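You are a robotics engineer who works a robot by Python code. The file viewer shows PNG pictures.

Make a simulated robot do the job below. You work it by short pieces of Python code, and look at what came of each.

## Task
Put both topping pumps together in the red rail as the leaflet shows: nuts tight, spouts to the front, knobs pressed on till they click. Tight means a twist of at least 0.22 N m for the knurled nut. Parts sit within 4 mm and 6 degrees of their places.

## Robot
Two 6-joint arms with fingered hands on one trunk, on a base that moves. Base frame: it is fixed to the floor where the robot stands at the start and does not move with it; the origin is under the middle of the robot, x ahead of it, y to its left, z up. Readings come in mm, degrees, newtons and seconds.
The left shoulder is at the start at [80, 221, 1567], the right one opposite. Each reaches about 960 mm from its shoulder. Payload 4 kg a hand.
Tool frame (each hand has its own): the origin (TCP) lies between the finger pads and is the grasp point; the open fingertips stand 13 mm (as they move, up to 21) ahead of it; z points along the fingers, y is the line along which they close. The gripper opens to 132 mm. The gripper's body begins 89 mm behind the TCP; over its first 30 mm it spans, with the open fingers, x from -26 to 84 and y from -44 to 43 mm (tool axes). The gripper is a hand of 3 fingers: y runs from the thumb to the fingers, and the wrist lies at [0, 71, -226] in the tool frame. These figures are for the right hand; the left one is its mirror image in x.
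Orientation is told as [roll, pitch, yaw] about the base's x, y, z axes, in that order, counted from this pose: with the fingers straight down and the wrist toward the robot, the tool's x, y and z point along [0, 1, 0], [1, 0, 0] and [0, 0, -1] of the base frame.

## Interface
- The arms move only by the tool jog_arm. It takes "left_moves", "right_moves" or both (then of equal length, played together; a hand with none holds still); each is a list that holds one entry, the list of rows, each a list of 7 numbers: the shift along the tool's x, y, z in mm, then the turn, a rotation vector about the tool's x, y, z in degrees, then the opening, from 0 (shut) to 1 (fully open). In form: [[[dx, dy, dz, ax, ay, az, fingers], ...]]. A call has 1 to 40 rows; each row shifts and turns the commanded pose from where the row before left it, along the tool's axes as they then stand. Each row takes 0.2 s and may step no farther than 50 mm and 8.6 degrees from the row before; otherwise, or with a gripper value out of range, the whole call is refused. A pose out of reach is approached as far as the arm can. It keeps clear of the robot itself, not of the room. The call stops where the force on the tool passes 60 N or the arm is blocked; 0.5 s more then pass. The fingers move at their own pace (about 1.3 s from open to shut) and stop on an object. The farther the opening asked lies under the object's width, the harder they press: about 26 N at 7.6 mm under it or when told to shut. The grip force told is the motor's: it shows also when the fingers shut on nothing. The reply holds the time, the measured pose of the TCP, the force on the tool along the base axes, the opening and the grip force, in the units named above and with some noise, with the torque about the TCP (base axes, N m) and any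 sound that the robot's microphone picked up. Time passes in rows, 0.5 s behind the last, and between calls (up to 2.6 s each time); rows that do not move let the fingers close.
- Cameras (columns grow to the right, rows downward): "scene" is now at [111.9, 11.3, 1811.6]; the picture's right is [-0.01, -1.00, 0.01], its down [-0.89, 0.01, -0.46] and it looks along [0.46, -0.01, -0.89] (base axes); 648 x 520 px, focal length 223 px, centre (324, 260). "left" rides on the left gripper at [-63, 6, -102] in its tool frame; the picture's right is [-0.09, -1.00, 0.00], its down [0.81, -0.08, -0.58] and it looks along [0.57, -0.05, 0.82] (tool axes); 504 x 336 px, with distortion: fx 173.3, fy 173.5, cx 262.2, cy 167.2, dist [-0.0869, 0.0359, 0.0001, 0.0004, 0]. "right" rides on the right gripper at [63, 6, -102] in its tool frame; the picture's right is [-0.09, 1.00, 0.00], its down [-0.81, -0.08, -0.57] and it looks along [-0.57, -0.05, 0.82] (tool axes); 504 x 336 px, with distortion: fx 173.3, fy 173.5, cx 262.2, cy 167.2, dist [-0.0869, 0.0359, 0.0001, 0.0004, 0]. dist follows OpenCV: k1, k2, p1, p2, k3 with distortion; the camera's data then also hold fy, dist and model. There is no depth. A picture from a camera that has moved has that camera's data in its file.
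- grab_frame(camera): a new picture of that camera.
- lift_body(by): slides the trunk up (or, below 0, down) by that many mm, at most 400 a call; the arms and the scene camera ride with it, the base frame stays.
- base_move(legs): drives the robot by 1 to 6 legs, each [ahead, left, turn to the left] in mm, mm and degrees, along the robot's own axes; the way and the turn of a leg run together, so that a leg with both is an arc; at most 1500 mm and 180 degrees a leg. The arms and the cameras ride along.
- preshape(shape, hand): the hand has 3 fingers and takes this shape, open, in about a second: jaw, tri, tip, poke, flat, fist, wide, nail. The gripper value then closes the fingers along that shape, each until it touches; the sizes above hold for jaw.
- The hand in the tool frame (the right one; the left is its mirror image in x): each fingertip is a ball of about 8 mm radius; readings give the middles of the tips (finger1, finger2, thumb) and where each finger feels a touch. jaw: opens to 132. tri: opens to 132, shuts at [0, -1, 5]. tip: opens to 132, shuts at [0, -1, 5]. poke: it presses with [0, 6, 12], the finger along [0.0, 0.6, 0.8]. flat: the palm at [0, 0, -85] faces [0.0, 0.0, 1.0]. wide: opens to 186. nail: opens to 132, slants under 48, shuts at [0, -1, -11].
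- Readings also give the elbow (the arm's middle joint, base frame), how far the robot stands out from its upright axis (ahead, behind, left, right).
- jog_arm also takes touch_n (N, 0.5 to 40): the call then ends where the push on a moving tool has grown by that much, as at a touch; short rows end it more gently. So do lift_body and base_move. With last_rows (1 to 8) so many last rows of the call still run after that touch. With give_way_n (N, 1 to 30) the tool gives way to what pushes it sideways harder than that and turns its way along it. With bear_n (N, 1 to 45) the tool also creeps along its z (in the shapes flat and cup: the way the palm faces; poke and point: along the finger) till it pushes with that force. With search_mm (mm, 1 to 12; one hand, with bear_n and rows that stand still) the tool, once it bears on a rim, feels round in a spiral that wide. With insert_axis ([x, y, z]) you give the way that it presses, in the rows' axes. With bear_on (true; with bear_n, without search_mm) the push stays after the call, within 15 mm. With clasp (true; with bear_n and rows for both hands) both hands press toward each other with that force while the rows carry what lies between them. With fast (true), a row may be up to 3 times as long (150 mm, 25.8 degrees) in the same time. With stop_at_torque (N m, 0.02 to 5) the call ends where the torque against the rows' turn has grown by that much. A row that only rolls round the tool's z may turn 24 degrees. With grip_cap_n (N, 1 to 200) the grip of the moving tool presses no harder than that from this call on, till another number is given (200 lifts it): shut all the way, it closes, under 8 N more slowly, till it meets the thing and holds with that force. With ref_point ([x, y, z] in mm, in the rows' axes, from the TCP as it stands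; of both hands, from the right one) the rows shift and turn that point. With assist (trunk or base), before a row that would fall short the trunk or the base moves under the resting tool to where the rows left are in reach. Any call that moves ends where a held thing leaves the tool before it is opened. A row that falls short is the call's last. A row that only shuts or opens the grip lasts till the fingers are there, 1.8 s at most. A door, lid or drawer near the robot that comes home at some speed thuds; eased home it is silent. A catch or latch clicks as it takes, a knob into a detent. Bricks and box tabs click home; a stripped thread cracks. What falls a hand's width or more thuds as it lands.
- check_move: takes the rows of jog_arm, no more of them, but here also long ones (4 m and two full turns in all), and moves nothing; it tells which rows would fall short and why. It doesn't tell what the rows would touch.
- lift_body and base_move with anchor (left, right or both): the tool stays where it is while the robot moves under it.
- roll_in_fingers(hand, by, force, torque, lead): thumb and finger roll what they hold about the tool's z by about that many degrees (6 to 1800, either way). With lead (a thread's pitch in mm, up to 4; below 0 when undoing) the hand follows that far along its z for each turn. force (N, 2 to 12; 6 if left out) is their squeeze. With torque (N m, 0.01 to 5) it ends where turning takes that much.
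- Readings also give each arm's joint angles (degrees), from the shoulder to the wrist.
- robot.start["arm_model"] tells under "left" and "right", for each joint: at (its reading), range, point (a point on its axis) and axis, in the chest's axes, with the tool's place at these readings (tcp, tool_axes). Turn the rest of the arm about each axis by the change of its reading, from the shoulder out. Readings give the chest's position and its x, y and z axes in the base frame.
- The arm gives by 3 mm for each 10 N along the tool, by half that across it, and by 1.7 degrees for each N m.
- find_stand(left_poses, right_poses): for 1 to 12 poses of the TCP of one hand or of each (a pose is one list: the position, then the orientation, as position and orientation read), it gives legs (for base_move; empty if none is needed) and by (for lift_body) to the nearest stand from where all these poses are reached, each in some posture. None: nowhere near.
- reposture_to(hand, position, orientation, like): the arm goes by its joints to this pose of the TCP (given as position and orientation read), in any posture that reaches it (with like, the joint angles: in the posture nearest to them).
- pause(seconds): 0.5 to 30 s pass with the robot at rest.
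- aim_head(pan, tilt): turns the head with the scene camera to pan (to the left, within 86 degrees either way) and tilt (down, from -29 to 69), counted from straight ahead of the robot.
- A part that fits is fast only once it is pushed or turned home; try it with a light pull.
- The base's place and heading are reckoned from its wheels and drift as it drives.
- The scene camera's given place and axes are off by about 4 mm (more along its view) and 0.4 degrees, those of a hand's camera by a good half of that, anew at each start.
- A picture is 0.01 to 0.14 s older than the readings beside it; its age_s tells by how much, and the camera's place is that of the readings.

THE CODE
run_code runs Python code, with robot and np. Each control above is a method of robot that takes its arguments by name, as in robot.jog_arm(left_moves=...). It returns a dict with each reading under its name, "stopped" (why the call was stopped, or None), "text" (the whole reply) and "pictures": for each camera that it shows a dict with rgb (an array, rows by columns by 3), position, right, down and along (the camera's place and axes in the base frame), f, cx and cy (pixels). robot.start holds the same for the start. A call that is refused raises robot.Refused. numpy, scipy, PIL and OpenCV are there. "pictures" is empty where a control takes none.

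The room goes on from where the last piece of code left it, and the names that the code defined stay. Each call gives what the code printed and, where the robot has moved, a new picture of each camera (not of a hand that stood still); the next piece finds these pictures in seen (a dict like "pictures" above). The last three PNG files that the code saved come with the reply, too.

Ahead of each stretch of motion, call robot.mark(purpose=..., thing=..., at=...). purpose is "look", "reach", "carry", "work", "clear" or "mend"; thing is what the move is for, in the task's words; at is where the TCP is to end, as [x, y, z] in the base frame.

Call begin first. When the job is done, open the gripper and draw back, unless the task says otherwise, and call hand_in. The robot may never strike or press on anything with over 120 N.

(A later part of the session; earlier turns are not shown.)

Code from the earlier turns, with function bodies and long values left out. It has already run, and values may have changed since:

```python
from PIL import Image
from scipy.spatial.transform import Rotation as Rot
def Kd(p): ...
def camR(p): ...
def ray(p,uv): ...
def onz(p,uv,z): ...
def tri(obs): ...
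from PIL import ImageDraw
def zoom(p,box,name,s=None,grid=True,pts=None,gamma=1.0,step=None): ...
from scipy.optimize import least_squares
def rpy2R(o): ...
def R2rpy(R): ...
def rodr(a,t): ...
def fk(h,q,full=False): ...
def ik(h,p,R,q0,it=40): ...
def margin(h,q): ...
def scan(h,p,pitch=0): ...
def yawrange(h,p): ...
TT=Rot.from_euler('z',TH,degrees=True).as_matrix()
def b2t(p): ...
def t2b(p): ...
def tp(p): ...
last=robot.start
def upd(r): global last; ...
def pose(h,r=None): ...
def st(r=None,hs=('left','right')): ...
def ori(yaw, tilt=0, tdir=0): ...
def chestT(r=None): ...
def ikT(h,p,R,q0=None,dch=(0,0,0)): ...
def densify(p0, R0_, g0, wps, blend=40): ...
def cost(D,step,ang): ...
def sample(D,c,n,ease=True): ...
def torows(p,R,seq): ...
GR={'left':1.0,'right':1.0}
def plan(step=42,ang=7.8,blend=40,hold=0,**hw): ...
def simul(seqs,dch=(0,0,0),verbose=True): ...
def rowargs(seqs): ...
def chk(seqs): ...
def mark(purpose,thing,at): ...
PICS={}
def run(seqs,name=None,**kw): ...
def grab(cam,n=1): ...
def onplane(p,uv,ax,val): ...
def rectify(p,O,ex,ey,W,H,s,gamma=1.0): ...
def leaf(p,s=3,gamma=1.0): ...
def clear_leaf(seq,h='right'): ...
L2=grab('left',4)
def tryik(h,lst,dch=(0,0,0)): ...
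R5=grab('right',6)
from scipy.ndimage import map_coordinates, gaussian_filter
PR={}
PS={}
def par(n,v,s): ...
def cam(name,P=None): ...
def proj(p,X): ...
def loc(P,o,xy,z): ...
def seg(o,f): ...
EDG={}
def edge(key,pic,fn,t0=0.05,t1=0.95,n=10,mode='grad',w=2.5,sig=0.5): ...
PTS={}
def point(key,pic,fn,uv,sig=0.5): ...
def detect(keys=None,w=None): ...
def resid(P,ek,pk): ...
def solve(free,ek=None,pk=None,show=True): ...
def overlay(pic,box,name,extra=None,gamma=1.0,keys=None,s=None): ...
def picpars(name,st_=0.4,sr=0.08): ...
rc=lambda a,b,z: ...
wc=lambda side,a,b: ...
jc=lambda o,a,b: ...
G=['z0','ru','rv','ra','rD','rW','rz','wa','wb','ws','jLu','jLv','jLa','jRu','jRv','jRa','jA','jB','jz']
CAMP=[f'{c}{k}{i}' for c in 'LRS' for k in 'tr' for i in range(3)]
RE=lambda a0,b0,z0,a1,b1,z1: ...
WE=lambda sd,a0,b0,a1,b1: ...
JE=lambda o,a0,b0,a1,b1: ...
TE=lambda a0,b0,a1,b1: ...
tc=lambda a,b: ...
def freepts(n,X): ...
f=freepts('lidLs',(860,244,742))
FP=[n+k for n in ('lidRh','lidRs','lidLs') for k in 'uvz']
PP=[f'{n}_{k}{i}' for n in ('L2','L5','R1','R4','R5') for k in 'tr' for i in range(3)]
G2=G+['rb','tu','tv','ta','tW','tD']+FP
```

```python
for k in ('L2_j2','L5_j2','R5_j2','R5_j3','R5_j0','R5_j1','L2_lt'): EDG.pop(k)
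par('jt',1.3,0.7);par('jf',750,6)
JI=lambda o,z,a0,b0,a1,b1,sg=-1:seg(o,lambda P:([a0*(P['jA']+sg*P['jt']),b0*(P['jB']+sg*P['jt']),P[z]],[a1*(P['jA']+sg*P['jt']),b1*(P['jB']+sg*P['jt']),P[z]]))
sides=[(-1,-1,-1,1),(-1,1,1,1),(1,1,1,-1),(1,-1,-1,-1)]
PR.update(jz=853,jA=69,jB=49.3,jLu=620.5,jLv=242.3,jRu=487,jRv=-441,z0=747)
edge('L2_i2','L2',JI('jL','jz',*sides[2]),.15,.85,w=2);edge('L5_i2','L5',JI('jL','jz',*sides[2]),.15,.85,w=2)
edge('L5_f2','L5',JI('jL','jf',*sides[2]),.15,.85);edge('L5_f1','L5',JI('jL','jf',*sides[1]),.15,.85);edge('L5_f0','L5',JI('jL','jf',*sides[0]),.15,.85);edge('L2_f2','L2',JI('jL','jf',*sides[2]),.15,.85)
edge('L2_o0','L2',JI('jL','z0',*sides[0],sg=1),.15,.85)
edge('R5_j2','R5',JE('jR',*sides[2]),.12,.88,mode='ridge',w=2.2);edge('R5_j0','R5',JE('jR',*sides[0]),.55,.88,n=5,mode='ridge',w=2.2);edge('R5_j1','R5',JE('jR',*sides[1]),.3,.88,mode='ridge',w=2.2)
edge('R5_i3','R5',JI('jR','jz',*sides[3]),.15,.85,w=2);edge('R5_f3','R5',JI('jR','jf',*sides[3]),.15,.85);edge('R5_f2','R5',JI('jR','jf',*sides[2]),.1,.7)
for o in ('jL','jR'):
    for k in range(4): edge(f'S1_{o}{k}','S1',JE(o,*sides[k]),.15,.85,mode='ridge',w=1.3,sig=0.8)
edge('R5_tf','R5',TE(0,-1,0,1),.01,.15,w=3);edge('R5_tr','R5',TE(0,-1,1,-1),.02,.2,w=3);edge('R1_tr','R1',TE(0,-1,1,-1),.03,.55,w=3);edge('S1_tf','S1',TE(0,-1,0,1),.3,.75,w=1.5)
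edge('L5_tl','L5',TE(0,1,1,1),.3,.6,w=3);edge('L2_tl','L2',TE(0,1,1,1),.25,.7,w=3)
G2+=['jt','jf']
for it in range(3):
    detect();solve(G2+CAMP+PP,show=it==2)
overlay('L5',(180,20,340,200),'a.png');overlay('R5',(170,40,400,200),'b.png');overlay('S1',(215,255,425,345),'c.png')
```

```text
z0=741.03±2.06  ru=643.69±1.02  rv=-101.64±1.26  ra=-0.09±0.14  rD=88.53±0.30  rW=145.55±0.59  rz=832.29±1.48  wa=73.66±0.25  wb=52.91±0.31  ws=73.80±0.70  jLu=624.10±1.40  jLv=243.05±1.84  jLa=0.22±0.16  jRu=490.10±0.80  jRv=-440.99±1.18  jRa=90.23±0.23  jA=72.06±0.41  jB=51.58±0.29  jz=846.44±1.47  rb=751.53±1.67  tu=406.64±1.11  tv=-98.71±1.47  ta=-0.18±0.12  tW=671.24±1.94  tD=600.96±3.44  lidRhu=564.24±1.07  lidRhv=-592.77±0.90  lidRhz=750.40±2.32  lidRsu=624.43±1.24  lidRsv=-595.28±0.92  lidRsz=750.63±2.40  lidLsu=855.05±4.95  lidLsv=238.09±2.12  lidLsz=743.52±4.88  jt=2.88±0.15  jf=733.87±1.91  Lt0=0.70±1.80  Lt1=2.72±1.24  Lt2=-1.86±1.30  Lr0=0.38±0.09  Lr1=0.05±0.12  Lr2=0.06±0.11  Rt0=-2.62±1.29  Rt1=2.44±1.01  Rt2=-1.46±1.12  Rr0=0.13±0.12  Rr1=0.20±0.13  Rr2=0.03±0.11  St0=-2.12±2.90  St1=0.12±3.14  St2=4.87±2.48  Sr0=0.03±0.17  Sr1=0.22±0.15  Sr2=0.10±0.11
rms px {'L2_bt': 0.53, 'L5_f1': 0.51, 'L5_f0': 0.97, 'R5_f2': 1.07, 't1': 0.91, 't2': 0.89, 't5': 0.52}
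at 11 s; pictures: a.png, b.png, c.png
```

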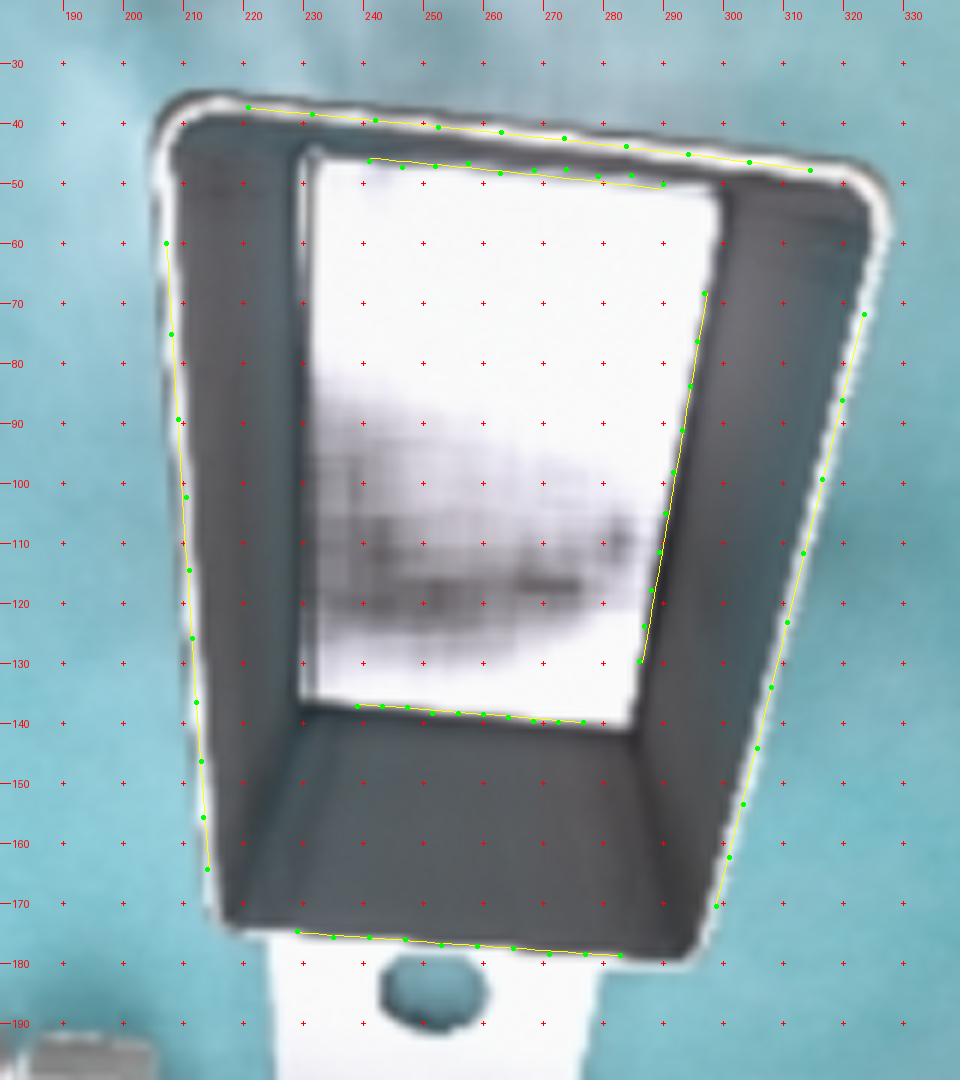

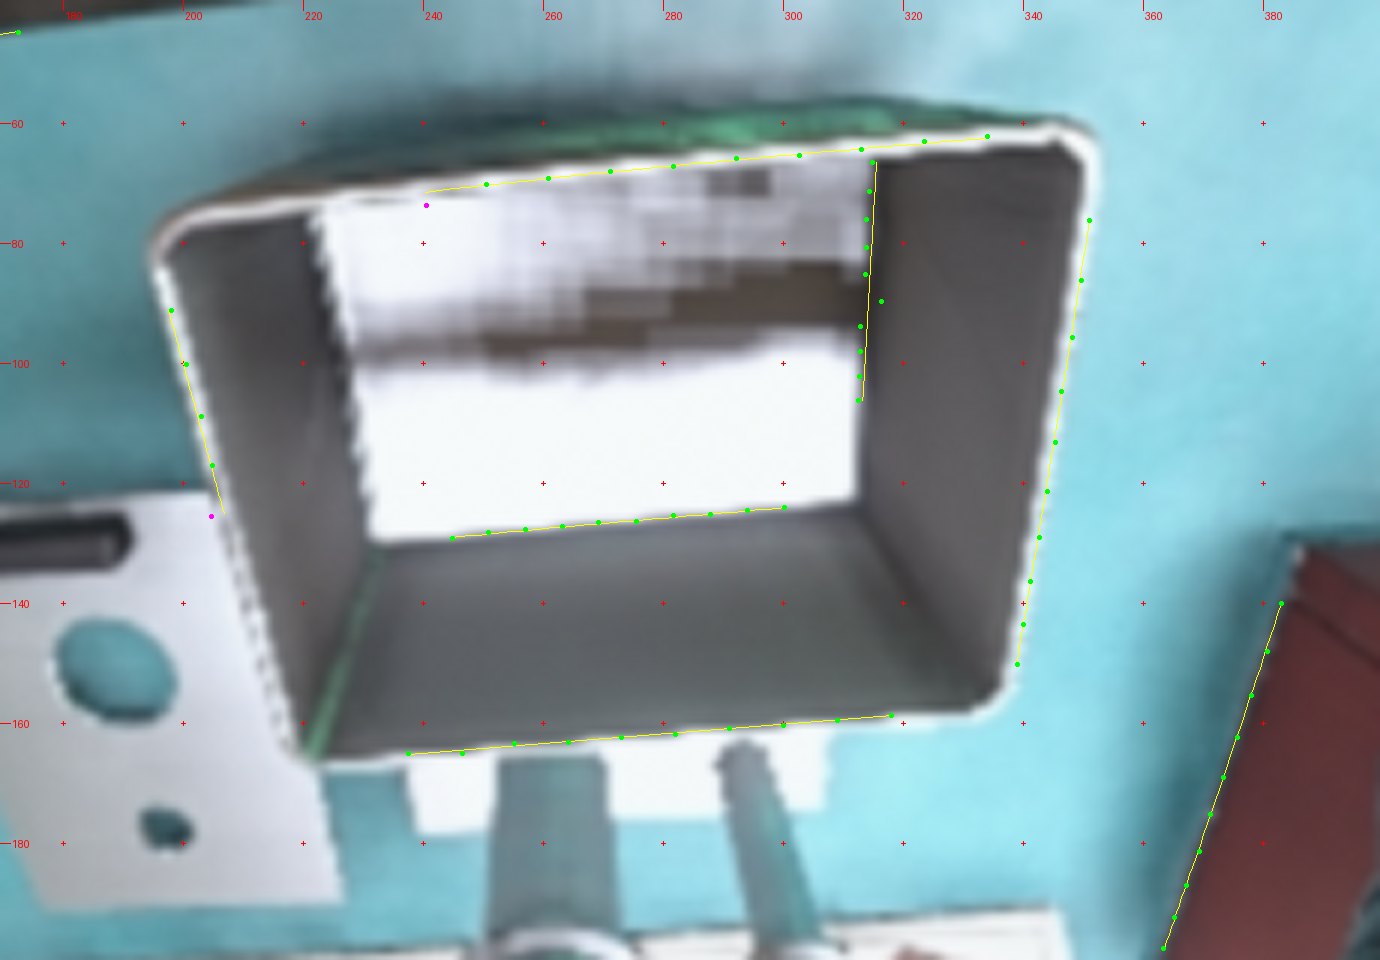

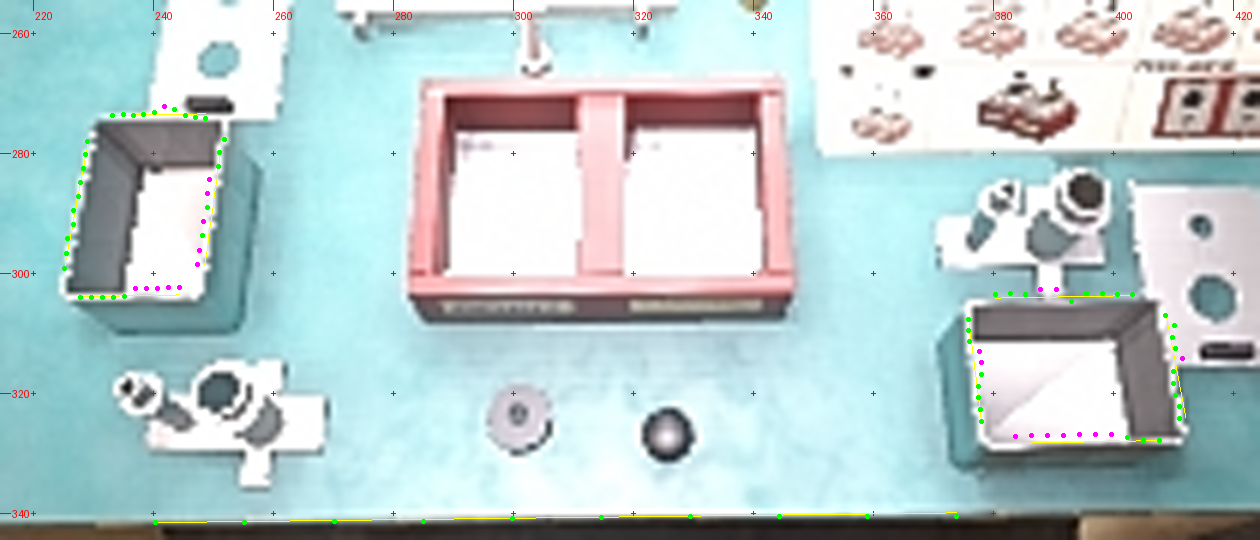

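```python
def still(n=1,**hg):
    return {h:[(*pose(h),g)]*n for h,g in hg.items()}
def grip(cap=None,n=1,**hg):
    kw={h+'_moves':[[[0,0,0,0,0,0,float(g)]]*n] for h,g in hg.items()}
    if cap: kw['grip_cap_n']=cap
    r=upd(robot.jog_arm(**kw));GR.update(hg);st(r,tuple(hg))
    for h in hg: print(h,'tips',r[h+'_fingertips'])
    return r
sq=plan(step=25,right=[([489.5,-441,880],ori(90.2),1),([489.5,-441,839],ori(90.2),0.93)],left=[([623.5,243,848],ori(-89.8),0.96)])
simul(sq);mark('reach','jars',[623.5,243,848])
run(sq)
PICS['L6']=grab('left',4);PICS['R6']=grab('right',4)
r=grip(cap=18,left=0,right=0);print(r['text'])
```

```text
right rows 5 min margin 30.8 at 0 [3, -19, 0, 105, -40, -84, -89] max err 0.0 end [1, -16, 0, 91, -42, -77, -81]
left rows 5 min margin 37.2 at 0 [14, 3, 0, 83, -39, -78, -98] max err 0.0 end [14, 6, 0, 70, -41, -70, -91]
right p [ 490.4 -440.8  836.3] rpy [-0.1 -0.1 90.2] F [0.4 0.3 0. ] T [-0.03  0.02  0.02] w 170.0 gf 0.1 q [3, -17, 0, 91, -42, -75, -81]
left p [623.5 243.6 848.8] rpy [  0.1  -0.1 -89.9] F [-0.4  0.1  0.6] T [ 0.   -0.06  0.02] w 125.5 gf 0.1 q [13, 4, 0, 73, -41, -71, -91]
t 12.8 stopped None chest [ 175.6 -137.6 1567.1]
  > left joints allow a turn about the tool's z of: [60.0, -280.0]
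  > right joints allow a turn about the tool's z of: [270.0, -60.0]
left p [623.5 243.3 848.7] rpy [  0.1  -0.2 -89.9] F [-0.5 -0.4  0.3] T [-0.03 -0.02 -0.03] w 98.1 gf 18.2 q [13, 4, 0, 73, -41, -71, -91]
right p [ 489.3 -441.9  840.3] rpy [-0.1  0.  90.2] F [ 1.3 -0.7  2.4] T [-0.02 -0.03  0.  ] w 147.8 gf 16.6 q [3, -18, 0, 92, -42, -75, -81]
t 15.6 stopped None chest [ 175.8 -137.3 1567.1]
  > left_touch: [[-12.6, 54.8, 4.9], [12.0, 55.3, 5.7], [-0.4, -48.7, 4.6]]
  > right_touch: [[11.9, 72.7, -12.3], [-12.4, 74.0, -11.5], [0.7, -71.4, -10.5]]
  > left joints allow a turn about the tool's z of: [60.0, -280.0]
  > right joints allow a turn about the tool's z of: [270.0, -60.0]
left tips [[-11.9, 61.5, 5.3], [11.5, 60.3, 4.6], [-0.4, -55.3, 4.2]]
right tips [[12.8, 82.0, 1.4], [-12.0, 82.6, 1.1], [0.0, -81.2, 0.8]]
t: 15.6
left_position: [528.0, 411.3, 848.7]
left_orientation: [0.1, -0.2, -73.3]
left_force: [-0.4, -0.5, 0.3]
left_mean force: [-0.1, 0.31, -0.03]
left_torque: [-0.02, -0.03, -0.03]
left_grip_width: 98.1
left_gripper_force: 18.2
left_shape: jaw
left_fingertips: [[-11.9, 61.5, 5.3], [11.5, 60.3, 4.6], [-0.4, -55.3, 4.2]]
left_touch: [[-12.6, 54.8, 4.9], [12.0, 55.3, 5.7], [-0.4, -48.7, 4.6]]
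left_joint angles: [13.2, 3.9, 0.0, 72.8, -41.1, -70.7, -90.9]
left_elbow: [252.6, 180.0, 1194.6]
right_position: [595.2, -283.7, 840.3]
right_orientation: [-0.1, 0.0, 106.8]
right_force: [1.4, -0.3, 2.4]
right_mean force: [0.61, -0.6, 1.44]
right_torque: [-0.01, -0.03, 0.0]
right_grip_width: 147.8
right_gripper_force: 16.6
right_shape: wide
right_fingertips: [[12.8, 82.0, 1.4], [-12.0, 82.6, 1.1], [0.0, -81.2, 0.8]]
right_touch: [[11.9, 72.7, -12.3], [-12.4, 74.0, -11.5], [0.7, -71.4, -10.5]]
right_joint angles: [3.2, -17.6, 0.0, 91.6, -41.6, -75.0, -81.3]
right_elbow: [250.4, -294.0, 1198.2]
left joints allow a turn about the tool's z of: [60.0, -280.0]
right joints allow a turn about the tool's z of: [270.0, -60.0]
trunk travel left (down, up): [-819.0, 21.0]
robot x, y, heading: [182.5, -86.7, 16.6]
stands out: [513.0, 289.0, 457.0, 398.0]
chest position: [207.7, -81.4, 1567.1]
chest axes: [[0.9574, 0.2884, -0.0151], [-0.2884, 0.9575, -0.0003], [0.0143, 0.0047, 0.9999]]
head pan, tilt: [-0.8, 62.2]
at 16 s; pictures: scene, right, left
```

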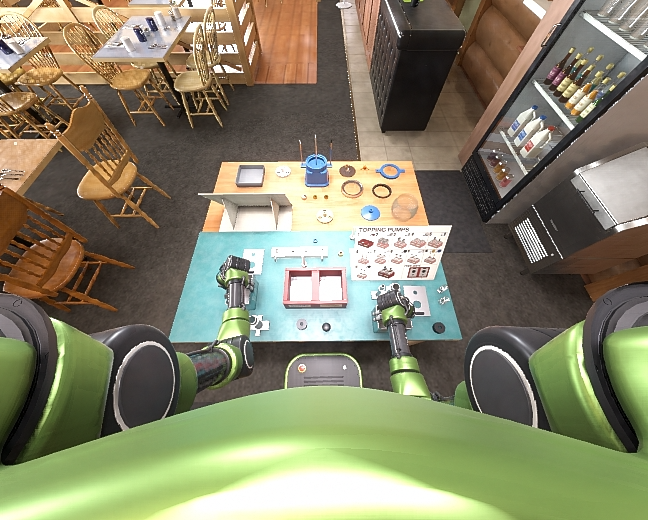

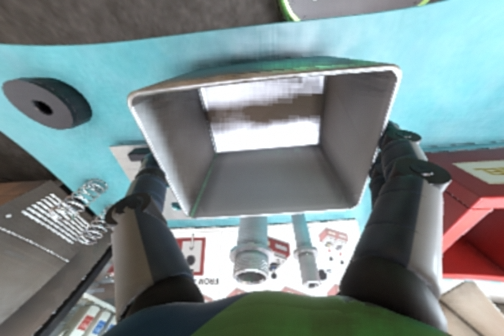

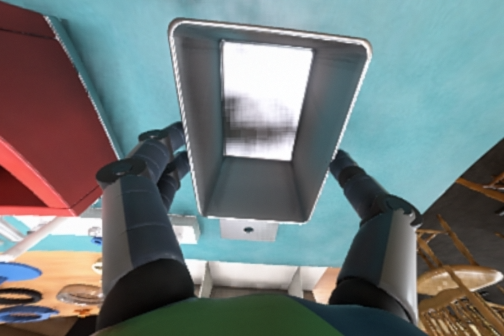

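```python
PICS['L7']=grab('left',8);PICS['R7']=grab('right',8)
for n in ('L6','R6'): picpars(n,1.0,0.15)
for n in ('L7','R7'): picpars(n,.3,.06)
for k in [k for k in EDG if k[3:5] in ('f0','f1','f2','f3','i2','i3','o0')]: EDG.pop(k)
for o,src in (('kL','jL'),('kR','jR')):
    for k in 'uva': par(o+k,PR[src+k],10)
PR.update(jz=850,jA=70.5,jB=50.3,jLu=622.5,kLu=622.5,kLv=241,jRu=489,kRu=489)
PS['jA']=(71.0,0.7);PS['jB']=(50.4,0.7)
for pic,o in (('L6','jL'),('L7','kL'),('R6','jR'),('R7','kR')):
    for k in range(4): edge(f'{pic}_j{k}',pic,JE(o,*sides[k]),.15,.85,mode='ridge',w=3.5)
edge('L7_lt','L7',RE(-1,1,'rz',1,1,'rz'),.35,.9);edge('L7_bt','L7',RE(1,1,'rz',1,-1,'rz'),.03,.25,mode='red');edge('L7_lb','L7',RE(-1,1,'rb',1,1,'rb'),.05,.8,mode='red');edge('L7_fl','L7',RE(-1,1,'rz',-1,1,'rb'),.6,.95,n=5,mode='red')
edge('R7_ft','R7',RE(-1,-1,'rz',-1,1,'rz'),.08,.2,n=5);edge('R7_rt','R7',RE(-1,-1,'rz',1,-1,'rz'),.15,.9);edge('R7_wf','R7',WE(-1,-1,-1,-1,1),.1,.4,n=4);edge('R7_w1','R7',WE(-1,-1,-1,1,-1),.1,.9)
G3=[g for g in G2 if g not in('jt','jf')]+['kLu','kLv','kLa','kRu','kRv','kRa']
PP+=[f'{n}_{k}{i}' for n in ('L6','R6','L7','R7') for k in 'tr' for i in range(3)]
for it in range(3):
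    detect();solve(G3+CAMP+PP,show=it==2)
overlay('L7',(0,0,400,260),'a.png');overlay('R7',(110,30,504,290),'b.png')
```

```text
z0=741.42±2.24  ru=642.87±1.00  rv=-102.41±1.23  ra=-0.11±0.13  rD=88.53±0.27  rW=145.36±0.58  rz=833.42±1.36  wa=73.70±0.24  wb=53.13±0.31  ws=73.45±0.68  jLu=622.24±1.31  jLv=241.83±1.71  jLa=0.23±0.15  jRu=489.92±0.74  jRv=-439.23±1.18  jRa=90.11±0.18  jA=71.13±0.26  jB=50.91±0.18  jz=848.52±1.26  rb=753.18±1.53  tu=406.69±1.07  tv=-100.94±1.42  ta=-0.16±0.11  tW=669.00±1.92  tD=599.05±3.54  lidRhu=565.07±1.08  lidRhv=-592.53±0.85  lidRhz=749.83±2.39  lidRsu=625.39±1.27  lidRsv=-595.17±0.87  lidRsz=750.12±2.45  lidLsu=852.87±4.88  lidLsv=236.28±1.96  lidLsz=745.22±4.80  kLu=622.28±1.31  kLv=242.35±1.74  kLa=0.31±0.17  kRu=491.36±0.83  kRv=-439.64±1.25  kRa=90.16±0.17  Lt0=0.56±1.69  Lt1=1.31±1.19  Lt2=-1.96±1.27  Lr0=0.32±0.10  Lr1=-0.16±0.12  Lr2=-0.09±0.11  Rt0=-0.00±1.29  Rt1=2.73±0.96  Rt2=-0.99±1.06  Rr0=0.24±0.10  Rr1=-0.07±0.13  Rr2=-0.09±0.11  St0=-2.35±2.84  St1=0.75±3.13  St2=6.55±2.39  Sr0=0.04±0.17  Sr1=0.24±0.14  Sr2=0.05±0.11
rms px {'L2_bt': 0.61, 'R6_j2': 0.93, 'L7_lt': 0.65, 'R7_rt': 1.51, 'R7_w1': 0.85, 't1': 0.8, 't2': 0.88, 't3': 0.52}
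at 16 s; pictures: a.png, b.png
```

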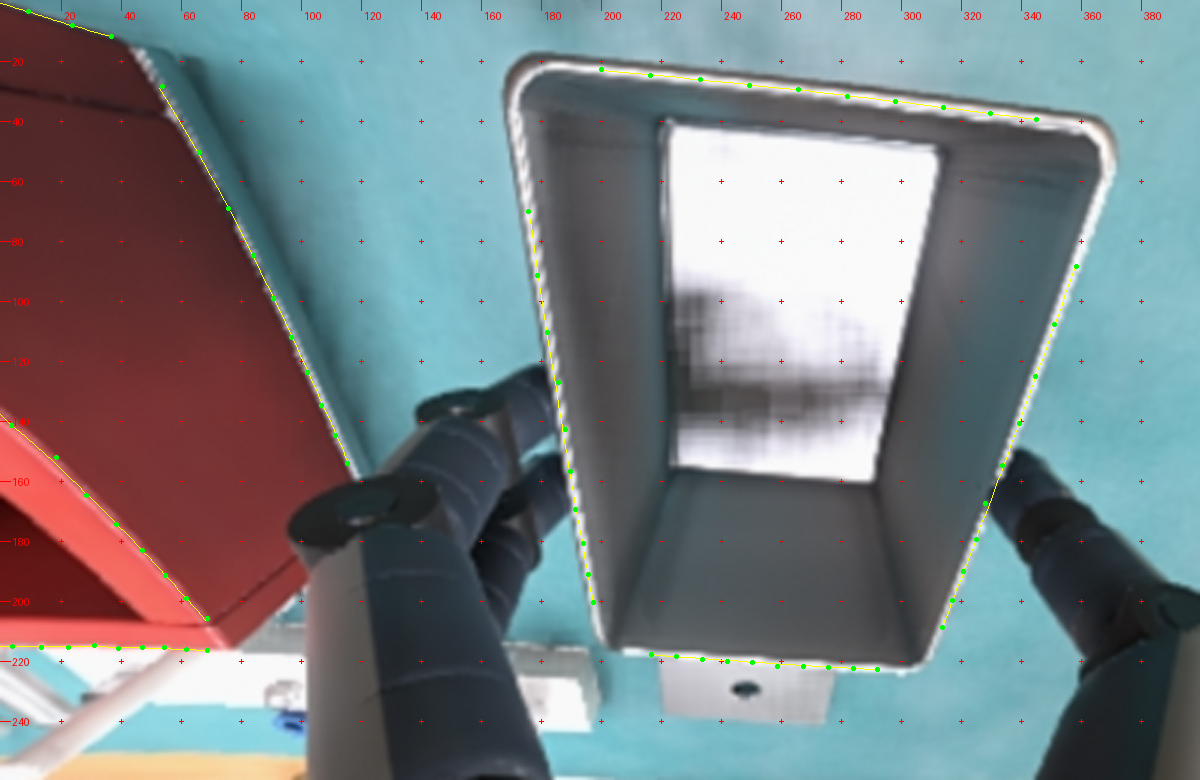

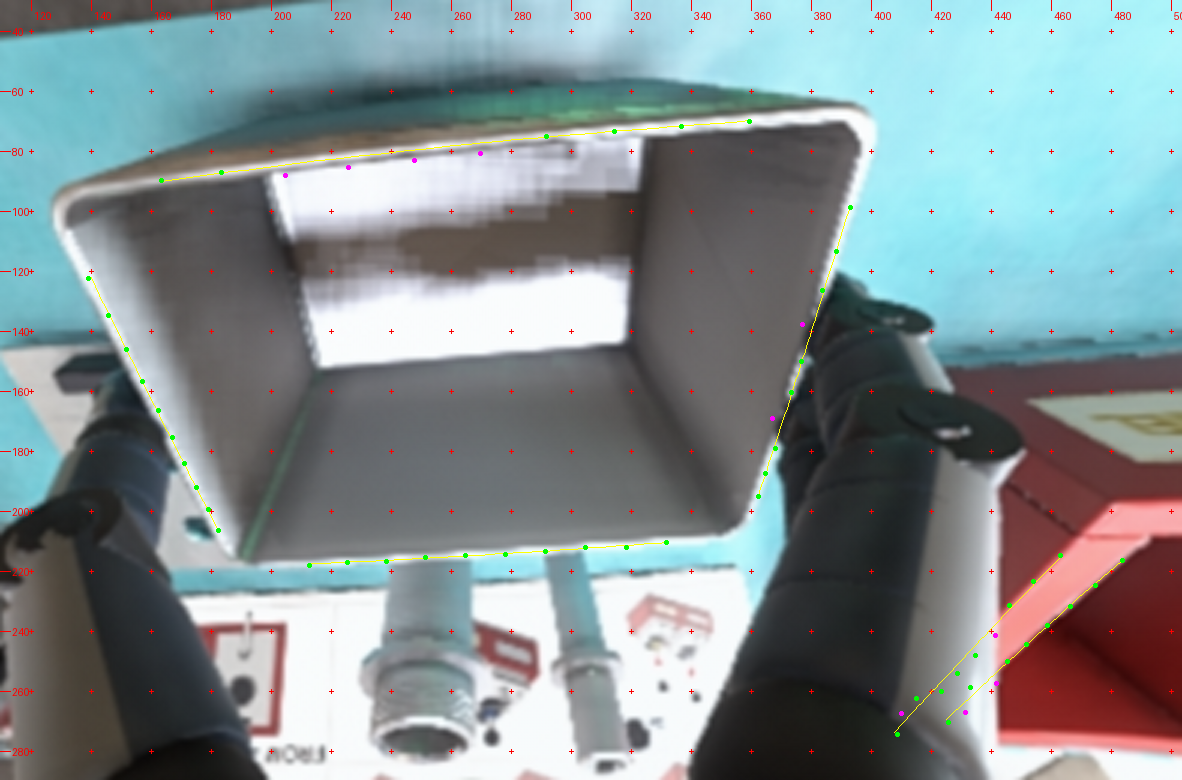

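```python
edge('R7_rt','R7',RE(-1,-1,'rz',1,-1,'rz'),.08,.3,n=4);edge('R7_w1','R7',WE(-1,-1,-1,1,-1),.05,.4,n=5);detect(['R7_rt','R7_w1'])
sq=plan(step=38,blend=45,hold=2,left=[([623.5,240,905],None,0),([630,170,968],None,0),([644,-27.5,966],None,0),([644,-27.5,950],ori(-90.3),0)])
simul(sq);mark('carry','left jar',[644,-27.5,858])
run(sq);print(last['left_fingertips'])
```

```text
left rows 13 min margin 7.2 at 9 [-23, 9, 0, 86, -38, -108, -75] max err 0.0 end [-23, 9, 0, 83, -38, -106, -73]
left p [645.3 -26.9 949.9] rpy [  0.1  -0.1 -89.9] F [ 0.  -0.2 -3. ] T [-0.01  0.01 -0.01] w 98.0 gf 18.1 q [-25, 8, 0, 84, -38, -107, -72]
t 18.9 stopped None chest [ 175.6 -138.1 1567.1]
  > left_touch: [[-11.6, 55.1, 4.9], [10.7, 54.7, 4.7], [0.1, -48.5, 4.7]]
  > right_touch: [[11.6, 74.4, -11.1], [-11.6, 73.9, -11.4], [0.0, -70.2, -10.7]]
  > left joints allow a turn about the tool's z of: [100.0, -20.0]
[[-11.9, 61.5, 5.3], [11.5, 60.3, 4.6], [-0.4, -55.3, 4.2]]
at 19 s; pictures: scene, left
```

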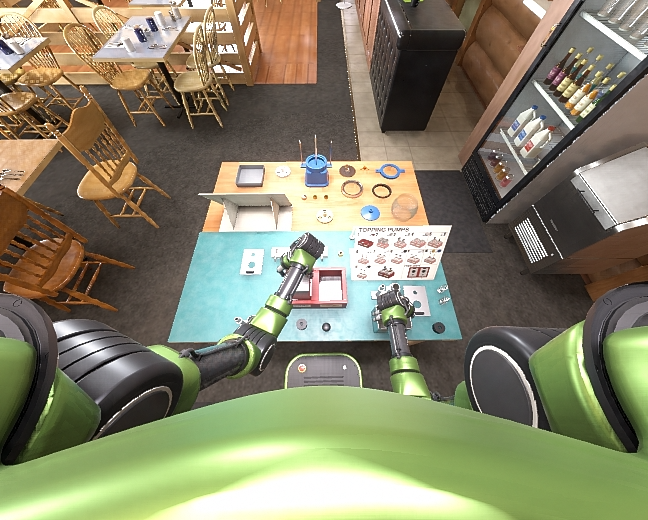

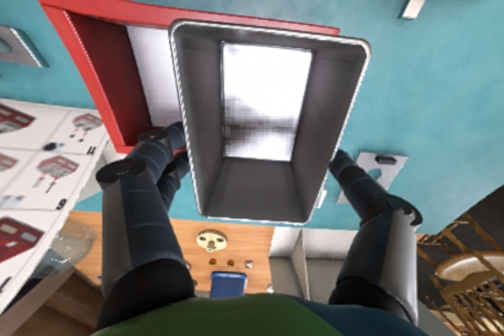

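```python
def snap(name,n=8,sp=.3,sr=.06):
    global PP
    c={'L':'left','R':'right','S':'scene'}[name[0]]
    PICS[name]=grab(c,n);picpars(name,sp,sr)
    return PICS[name]
def ppars(*ns): return [f'{n}_{k}{i}' for n in ns for k in 'tr' for i in range(3)]
MOUNT={'L':(np.array([-63,6,-102.]),None),'R':(np.array([63,6,-102.]),None)}
def toolof(name):
    # nominal tool pose belonging to a hand picture
    p=PICS[name];Rc=camR(p).T;M=MOUNT[name[0]]
    R=Rc@M[1].T;return p['position']-R@M[0],R
for c,h in (('L','left'),('R','right')):
    Ms=[]
    for i in range(30):
        r=robot.grab_frame(camera=h);p=r['pictures'][h]
        Rt=rpy2R(r[h+'_orientation']) if h+'_orientation' in r else None
        if Rt is None: break
        Ms.append((Rt.T@(p['position']-np.array(r[h+'_position'])),Rt.T@camR(p).T))
    print(r.keys(),len(Ms))
    if Ms:
        print(np.mean([m[0] for m in Ms],0),np.std([m[0] for m in Ms],0),np.mean([m[1] for m in Ms],0).round(4).tolist())
snap('L8');snap('R8')
edge('L8_ft','L8',RE(-1,1,'rz',-1,-1,'rz'),.03,.6,mode='red');edge('L8_rt','L8',RE(-1,-1,'rz',1,-1,'rz'),.1,.95,mode='red');edge('L8_wf','L8',WE(-1,-1,1,-1,-1),.4,.95,n=5)
edge('L8_w1','L8',WE(-1,-1,-1,1,-1),.1,.9);edge('L8_w2','L8',WE(-1,1,-1,1,1),.03,.2,n=3)
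point('L8c','L8',rc(-1,1,'rz'),(340,28.5),1)
PP+=ppars('L8')
for it in range(2):
    detect([k for k in EDG if k[:2]=='L8']);solve(G3+CAMP+PP,show=it==1)
overlay('L8',(0,0,400,260),'a.png')
```

```text
dict_keys(['stopped', 'text', 'taken', 'pictures']) 0
dict_keys(['stopped', 'text', 'taken', 'pictures']) 0
z0=741.00±2.21  ru=642.61±0.96  rv=-102.96±1.19  ra=-0.20±0.09  rD=88.46±0.24  rW=144.84±0.30  rz=834.06±1.29  wa=73.67±0.21  wb=53.12±0.30  ws=72.82±0.42  jLu=622.57±1.17  jLv=240.48±1.42  jLa=0.13±0.13  jRu=489.71±0.73  jRv=-438.85±1.17  jRa=90.11±0.18  jA=71.06±0.25  jB=50.88±0.18  jz=848.88±1.24  rb=754.09±1.41  tu=407.10±1.04  tv=-101.46±1.36  ta=-0.21±0.11  tW=668.74±1.89  tD=599.44±3.46  lidRhu=565.32±1.07  lidRhv=-592.55±0.84  lidRhz=749.42±2.38  lidRsu=625.74±1.25  lidRsv=-595.20±0.87  lidRsz=749.83±2.44  lidLsu=852.28±4.82  lidLsv=234.51±1.67  lidLsz=746.46±4.74  kLu=622.63±1.16  kLv=241.00±1.45  kLa=0.20±0.14  kRu=491.08±0.82  kRv=-439.09±1.22  kRa=90.19±0.17  Lt0=-0.59±1.42  Lt1=1.72±1.05  Lt2=-1.92±1.22  Lr0=0.32±0.09  Lr1=-0.27±0.09  Lr2=-0.04±0.09  Rt0=0.39±1.28  Rt1=2.47±0.97  Rt2=-1.37±1.04  Rr0=0.17±0.11  Rr1=-0.05±0.12  Rr2=-0.08±0.10  St0=-2.32±2.84  St1=1.24±3.11  St2=8.10±2.02  Sr0=0.05±0.17  Sr1=0.27±0.14  Sr2=0.10±0.10
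rms px {'L2_bt': 0.61, 'R5_br': 0.52, 'R6_j2': 0.92, 'L7_lt': 0.64, 't1': 0.87, 't2': 0.84, 't3': 0.62}
at 19 s; pictures: a.png
```

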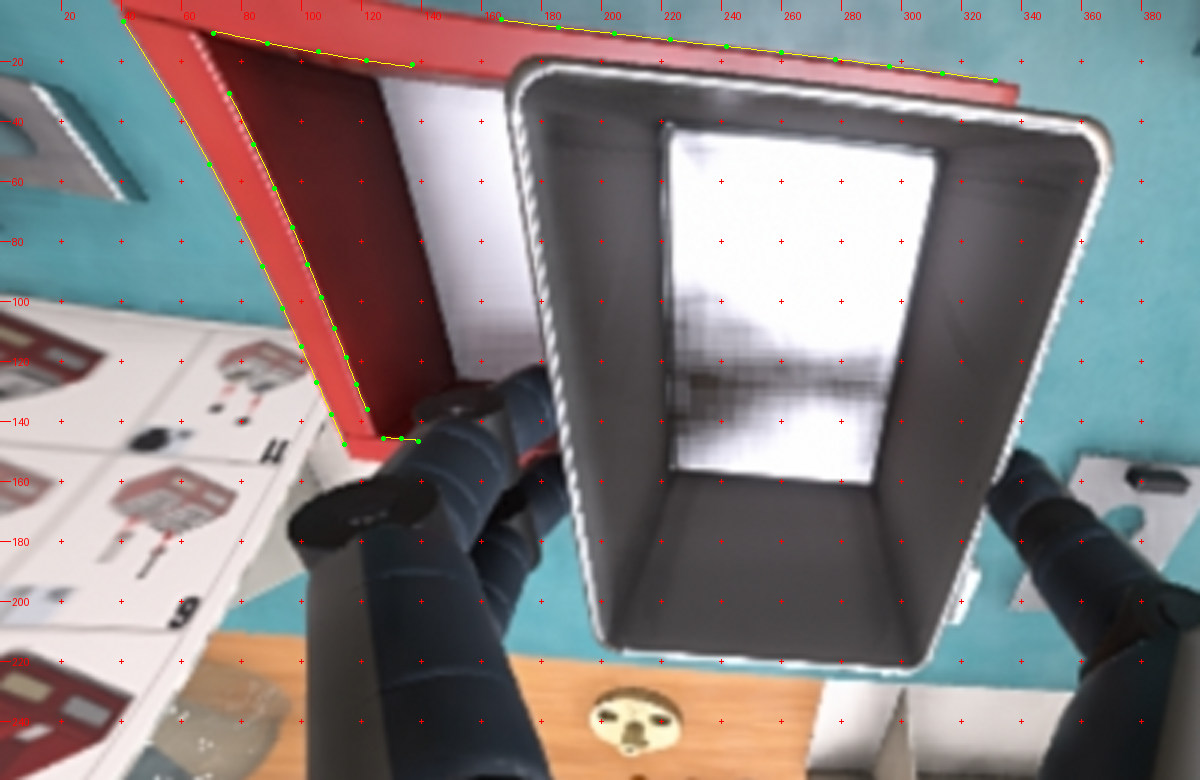

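```python
def carry(X,n0,n1):
    a,b=cam(n0),cam(n1);return ((np.atleast_2d(X)-a['position'])@camR(a).T)@camR(b)+b['position']
def well(sd): return loc(PR,'r',[0,sd*PR['ws']],PR['rz'])[0]
X=carry(loc(PR,'kL',[[0,0],[0,0],[70,0]],np.array([849,743,743.])),'L7','L8');print(X,well(1),np.degrees(np.arctan2(*(X[2]-X[1])[1::-1])),PR['ra'])
g=[robot.grab_frame(camera='left')['pictures']['left'] for i in range(10)]
print(np.std([x['position'] for x in g],0),np.std([x['along'] for x in g],0)*57.3)
for r in (robot.start,last):
  for h in r['pictures']:
    if h=='scene': continue
    p=r['pictures'][h];Rt=rpy2R(r[h+'_orientation']);print(h,Rt.T@(p['position']-np.array(r[h+'_position'])),(Rt.T@camR(p).T).T.round(4).tolist())
print(PICS['L8']['position'],b2t(last['pictures']['left']['position']))
```

```text
[[644.77 -29.12 951.61]
 [644.91 -28.96 845.61]
 [714.91 -28.87 845.7 ]] [642.86 -30.13 834.06] 0.07354455688940248 -0.19798482055837752
[0. 0. 0.] [0. 0. 0.]
right [  63.21    5.73 -102.62] [[-0.0956, 0.9954, -0.0006], [-0.8153, -0.0786, -0.5737], [-0.5711, -0.0545, 0.8191]]
left [ -62.96    6.   -103.68] [[-0.0911, -0.9958, -0.0005], [0.8138, -0.0742, -0.5763], [0.5739, -0.0529, 0.8172]]
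Traceback (most recent call last):
  File "code24", line 12, in <module>
    print(PICS['L8']['position'],b2t(last['pictures']['left']['position']))
                                     ~~~~~~~~~~~~~~~~^^^^^^^^
KeyError: 'left'
at 19 s; pictures: none, as the robot has not moved
```

```python
def mountR(sx):
    a=np.array([-63.*sx,-6,0]);a/=np.linalg.norm(a);t=np.radians(35)
    al=a*np.sin(t)+np.array([0,0,np.cos(t)]);dn=a*np.cos(t)-np.array([0,0,np.sin(t)]);return np.array([np.cross(dn,al),dn,al]).T
MOUNT={'L':(np.array([-63,6,-102.4]),mountR(-1)),'R':(np.array([63,6,-102.4]),mountR(1))}
def pose_read(h,r=None):
    r=r or last
    return b2t(r[h+'_position']),TT.T@rpy2R(r[h+'_orientation'])
def pose_cam(h):
    p=tp(robot.grab_frame(camera=h)['pictures'][h]);U,_,Vt=np.linalg.svd(camR(p).T);M=MOUNT[h[0].upper()]
    R=U@Vt@M[1].T;return p['position']-R@M[0],R
for h in ('left','right'):
    a,b=pose_read(h),pose_cam(h);print(a[0],b[0],R2rpy(a[1]),R2rpy(b[1]))
def pose(h,r=None): return pose_read(h,r) if r is not None else pose_cam(h)
def line(h,pts,R=None,g=None):
    p,R0_=pose(h);R=R0_ if R is None else R;g=GR[h] if g is None else g;out=[]
    for q,stp in pts:
        q=np.array(q,float);n=max(1,int(np.ceil(np.linalg.norm(q-p)/stp-1e-6)))
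        out+=[(p+(q-p)*(i+1)/n,R,g) for i in range(n)];p=q
    return {h:out}
p,R=pose('left');xy=p[:2]+[-2,-1.1]
sq=line('left',[([*xy,944],5),([*xy,930],3.5),([*xy,866],16),([*xy,852],1.6)],R=Rot.from_euler('z',-0.25,degrees=True).as_matrix()@R)
r=run(sq,touch_n=5)
```

```text
[645.32 -26.88 949.9 ] [645.34 -26.97 950.53] [  0.1  -0.1 -89.9] [  0.22  -0.15 -90.08]
[ 489.44 -441.95  840.5 ] [ 490.33 -442.01  838.62] [-0.1  0.  90.2] [-0.28  0.09 90.24]
left p [642.  -28.1 864.4] rpy [  0.   -0.2 -90.2] F [ 1.1  0.3 -3. ] T [0.02 0.   0.04] w 97.8 gf 18.1 q [-25, 11, 0, 66, -36, -95, -63]
t 24.2 stopped stopped in row 15 (left hand): the force on the tool changed by as much as was asked; the commanded pose now lies on the row's line, as far along as the tool got chest [ 175.4 -137.5 1567.1]
  > left_touch: [[-12.5, 55.0, 4.7], [10.4, 55.0, 5.1], [0.3, -49.3, 3.3]]
  > right_touch: [[12.1, 73.8, -11.0], [-12.5, 74.4, -10.6], [0.1, -70.2, -11.2]]
  > left joints allow a turn about the tool's z of: [100.0, -250.0]
  > stopped in row 15 (left hand): the force on the tool changed by as much as was asked; the commanded pose now lies on the row's line, as far along as the tool got
at 24 s; pictures: scene, left
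```

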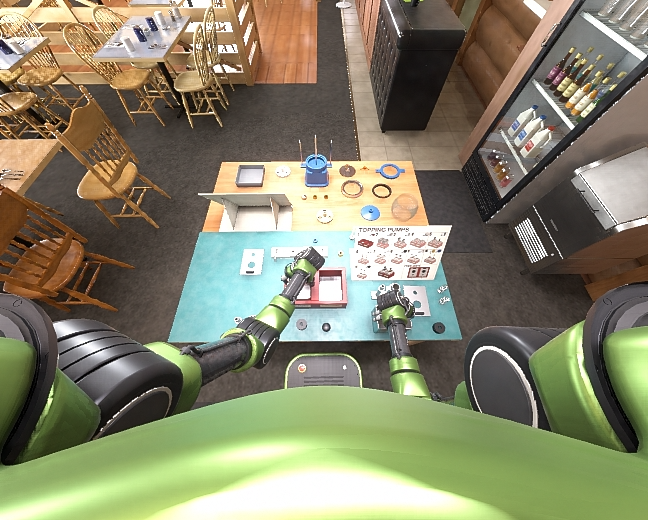

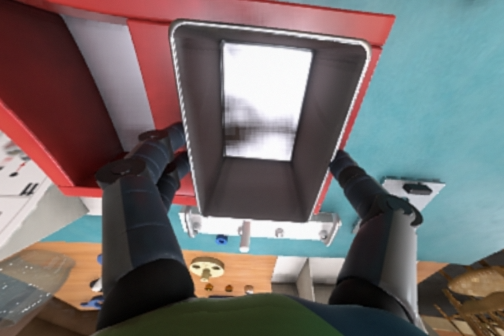

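```python
print(pose('left')[0],R2rpy(pose('left')[1]));print(r['text'])
snap('L9');overlay('L9',(0,0,504,300),'a.png',extra=[loc(PR,'r',[[a*PR['wa'],PR['ws']+b*PR['wb']] for a,b in [(-1,-1),(-1,0),(-1,1),(0,1),(1,1),(1,-1),(0,-1),(-1,-1)]],PR['rz'])],s=3)
```

```text
[643.21 -29.23 863.15] [  0.15  -0.16 -90.4 ]
t: 24.2
left_position: [623.3, 156.5, 864.4]
left_orientation: [0.0, -0.2, -73.6]
left_force: [1.0, 0.6, -3.0]
left_torque: [0.02, 0.01, 0.04]
left_grip_width: 97.8
left_gripper_force: 18.1
left_shape: jaw
left_fingertips: [[-11.9, 61.5, 5.3], [11.5, 60.3, 4.6], [-0.4, -55.3, 4.2]]
left_touch: [[-12.5, 55.0, 4.7], [10.4, 55.0, 5.1], [0.3, -49.3, 3.3]]
left_joint angles: [-24.9, 11.1, 0.0, 66.3, -36.2, -94.7, -62.6]
left_elbow: [303.2, 130.5, 1202.3]
right_position: [595.3, -283.8, 840.8]
right_orientation: [-0.1, 0.0, 106.8]
right_force: [0.5, -0.3, -0.4]
right_torque: [-0.03, -0.03, -0.01]
right_grip_width: 146.7
right_gripper_force: 18.0
right_shape: wide
right_fingertips: [[12.8, 82.0, 1.4], [-12.0, 82.6, 1.1], [0.0, -80.4, 0.9]]
right_touch: [[12.1, 73.8, -11.0], [-12.5, 74.4, -10.6], [0.1, -70.2, -11.2]]
right_joint angles: [3.1, -17.7, 0.0, 91.9, -41.6, -75.2, -81.3]
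right_elbow: [248.5, -294.5, 1196.5]
left joints allow a turn about the tool's z of: [100.0, -250.0]
trunk travel left (down, up): [-819.0, 21.0]
robot x, y, heading: [182.5, -86.7, 16.6]
stands out: [544.0, 289.0, 315.0, 397.0]
chest position: [207.4, -81.7, 1567.1]
chest axes: [[0.9574, 0.2884, -0.0154], [-0.2884, 0.9575, 0.0003], [0.0148, 0.0041, 0.9999]]
head pan, tilt: [-0.8, 62.2]
stopped in row 15 (left hand): the force on the tool changed by as much as was asked; the commanded pose now lies on the row's line, as far along as the tool got
at 24 s; pictures: a.png
```

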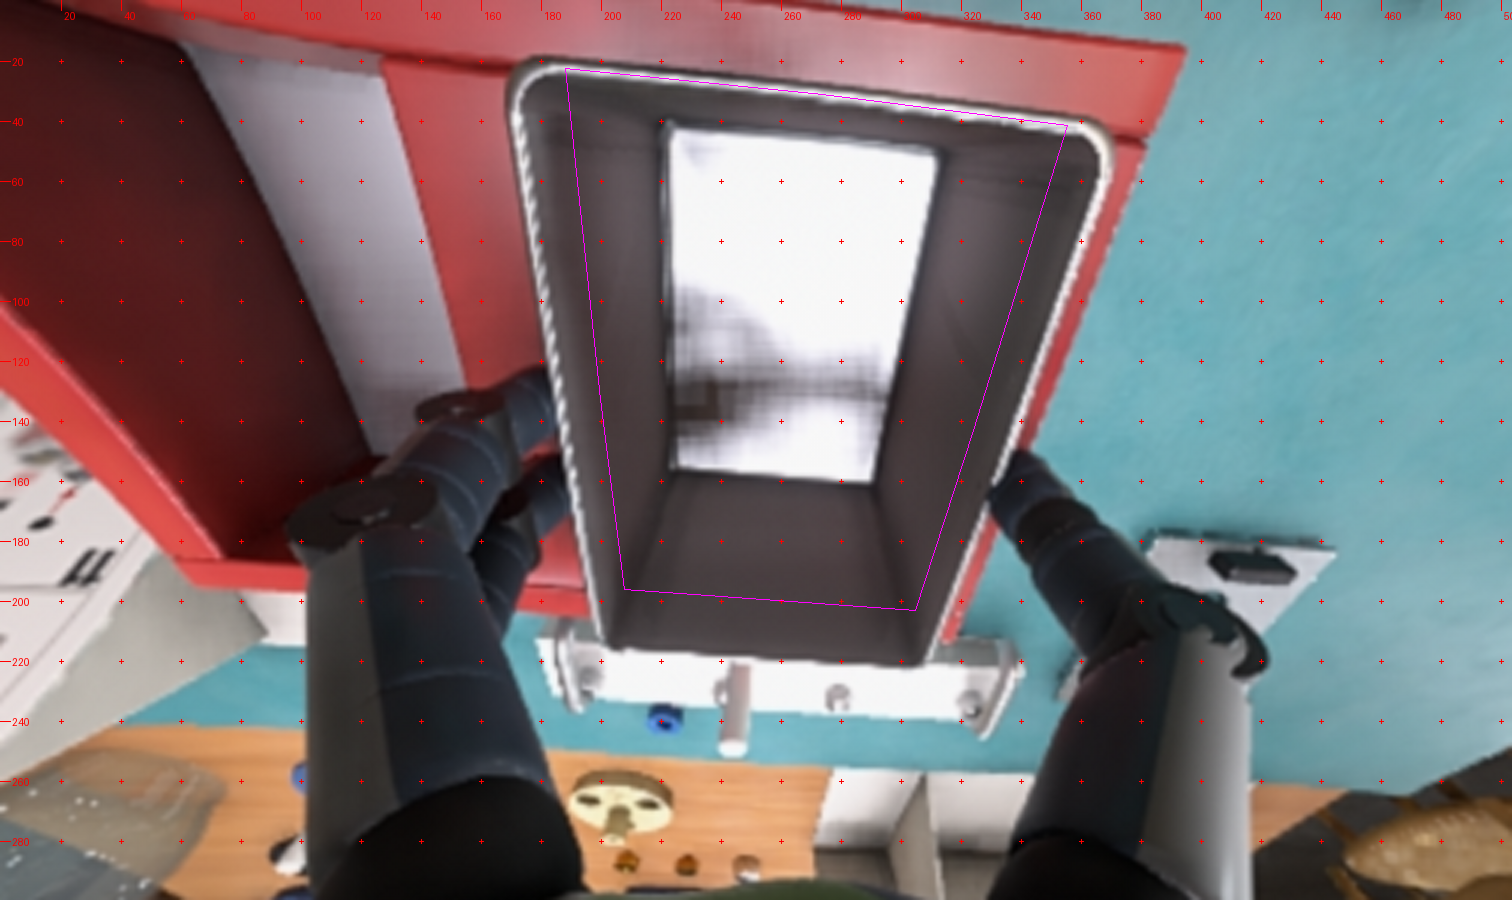

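```python
p,R=pose('left')
r=run(line('left',[(p+[0,0,-10],0.8)]),touch_n=4);print(pose('left')[0])
```

```text
left p [642.  -28.1 864.2] rpy [  0.   -0.1 -90.2] F [ 0.9  1.2 -3.4] T [ 0.02 -0.01  0.04] w 97.1 gf 18.1 q [-25, 11, 0, 66, -36, -95, -63]
t 25.7 stopped stopped in row 5 (left hand): the force on the tool changed by as much as was asked; the commanded pose now lies on the row's line, as far along as the tool got chest [ 175.4 -137.5 1567.2]
  > left_touch: [[-11.7, 54.6, 5.3], [11.9, 54.8, 5.2], [0.0, -49.0, 4.3]]
  > right_touch: [[11.8, 74.6, -11.7], [-12.7, 74.4, -11.1], [-0.3, -70.5, -11.2]]
  > left joints allow a turn about the tool's z of: [100.0, -250.0]
  > stopped in row 5 (left hand): the force on the tool changed by as much as was asked; the commanded pose now lies on the row's line, as far along as the tool got
[643.29 -29.18 862.94]
at 26 s; pictures: scene
```

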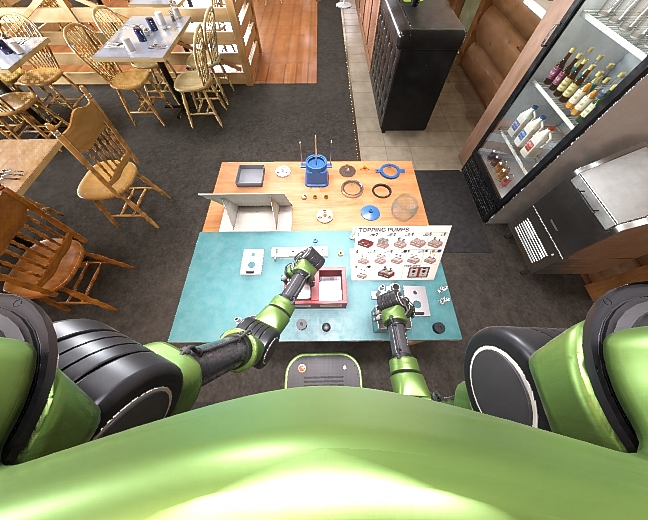

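```python
zoom(PICS['R7'],(215,205,335,295),'a.png');zoom(PICS['S1'],(225,305,280,345),'b.png',gamma=2,step=5)
T=lambda *o:tri([(cam(n),uv) for n,uv in o])
print('barrelR top',T(('R5',(261.5,217)),('R7',(250.3,275.5)),('S1',(395.3,286.4))))
print('riserR top',T(('R5',(307,220.3)),('R7',(311.5,284)),('S1',(382.7,286))))
for n,uv in [('barrelL',(251,319.5)),('riserL',(235.7,319))]: print(n,onz(cam('S1'),uv,872))
for uv in [(239,320.5),(239,330),(269,330),(269,320.5),(254.5,336),(260,336),(257,314.5),(262,314.5)]: print('baseL',onz(cam('S1'),uv,752))
for uv in [(148.7,125),(178,191),(226.7,189.5),(189,151.2),(197.3,177.5)]: print('lidR',onz(cam('R5'),uv,750))
```

```text
barrelR top (array([ 616.12, -464.39,  864.87]), [0.9067321194957394, 1.274566193353101, 1.9644810776547366])
riserR top (array([ 615.29, -404.59,  875.55]), [0.43518744107724433, 1.0008226420226818, 1.3898683273647716])
barrelL [477.68 158.78 872.  ]
riserL [480.64 222.06 872.  ]
baseL [499.88 251.74 752.  ]
baseL [457.12 245.03 752.  ]
baseL [455.1  108.51 752.  ]
baseL [497.84 112.62 752.  ]
baseL [429.89 171.23 752.  ]
baseL [429.52 146.48 752.  ]
baseL [526.5  171.64 752.  ]
baseL [526.16 148.17 752.  ]
lidR [ 509.06 -645.33  750.  ]
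lidR [ 657.73 -649.71  750.  ]
lidR [ 662.29 -543.17  750.  ]
lidR [ 564.99 -592.61  750.  ]
lidR [ 625.44 -595.8   750.  ]
at 26 s; pictures: a.png, b.png
```

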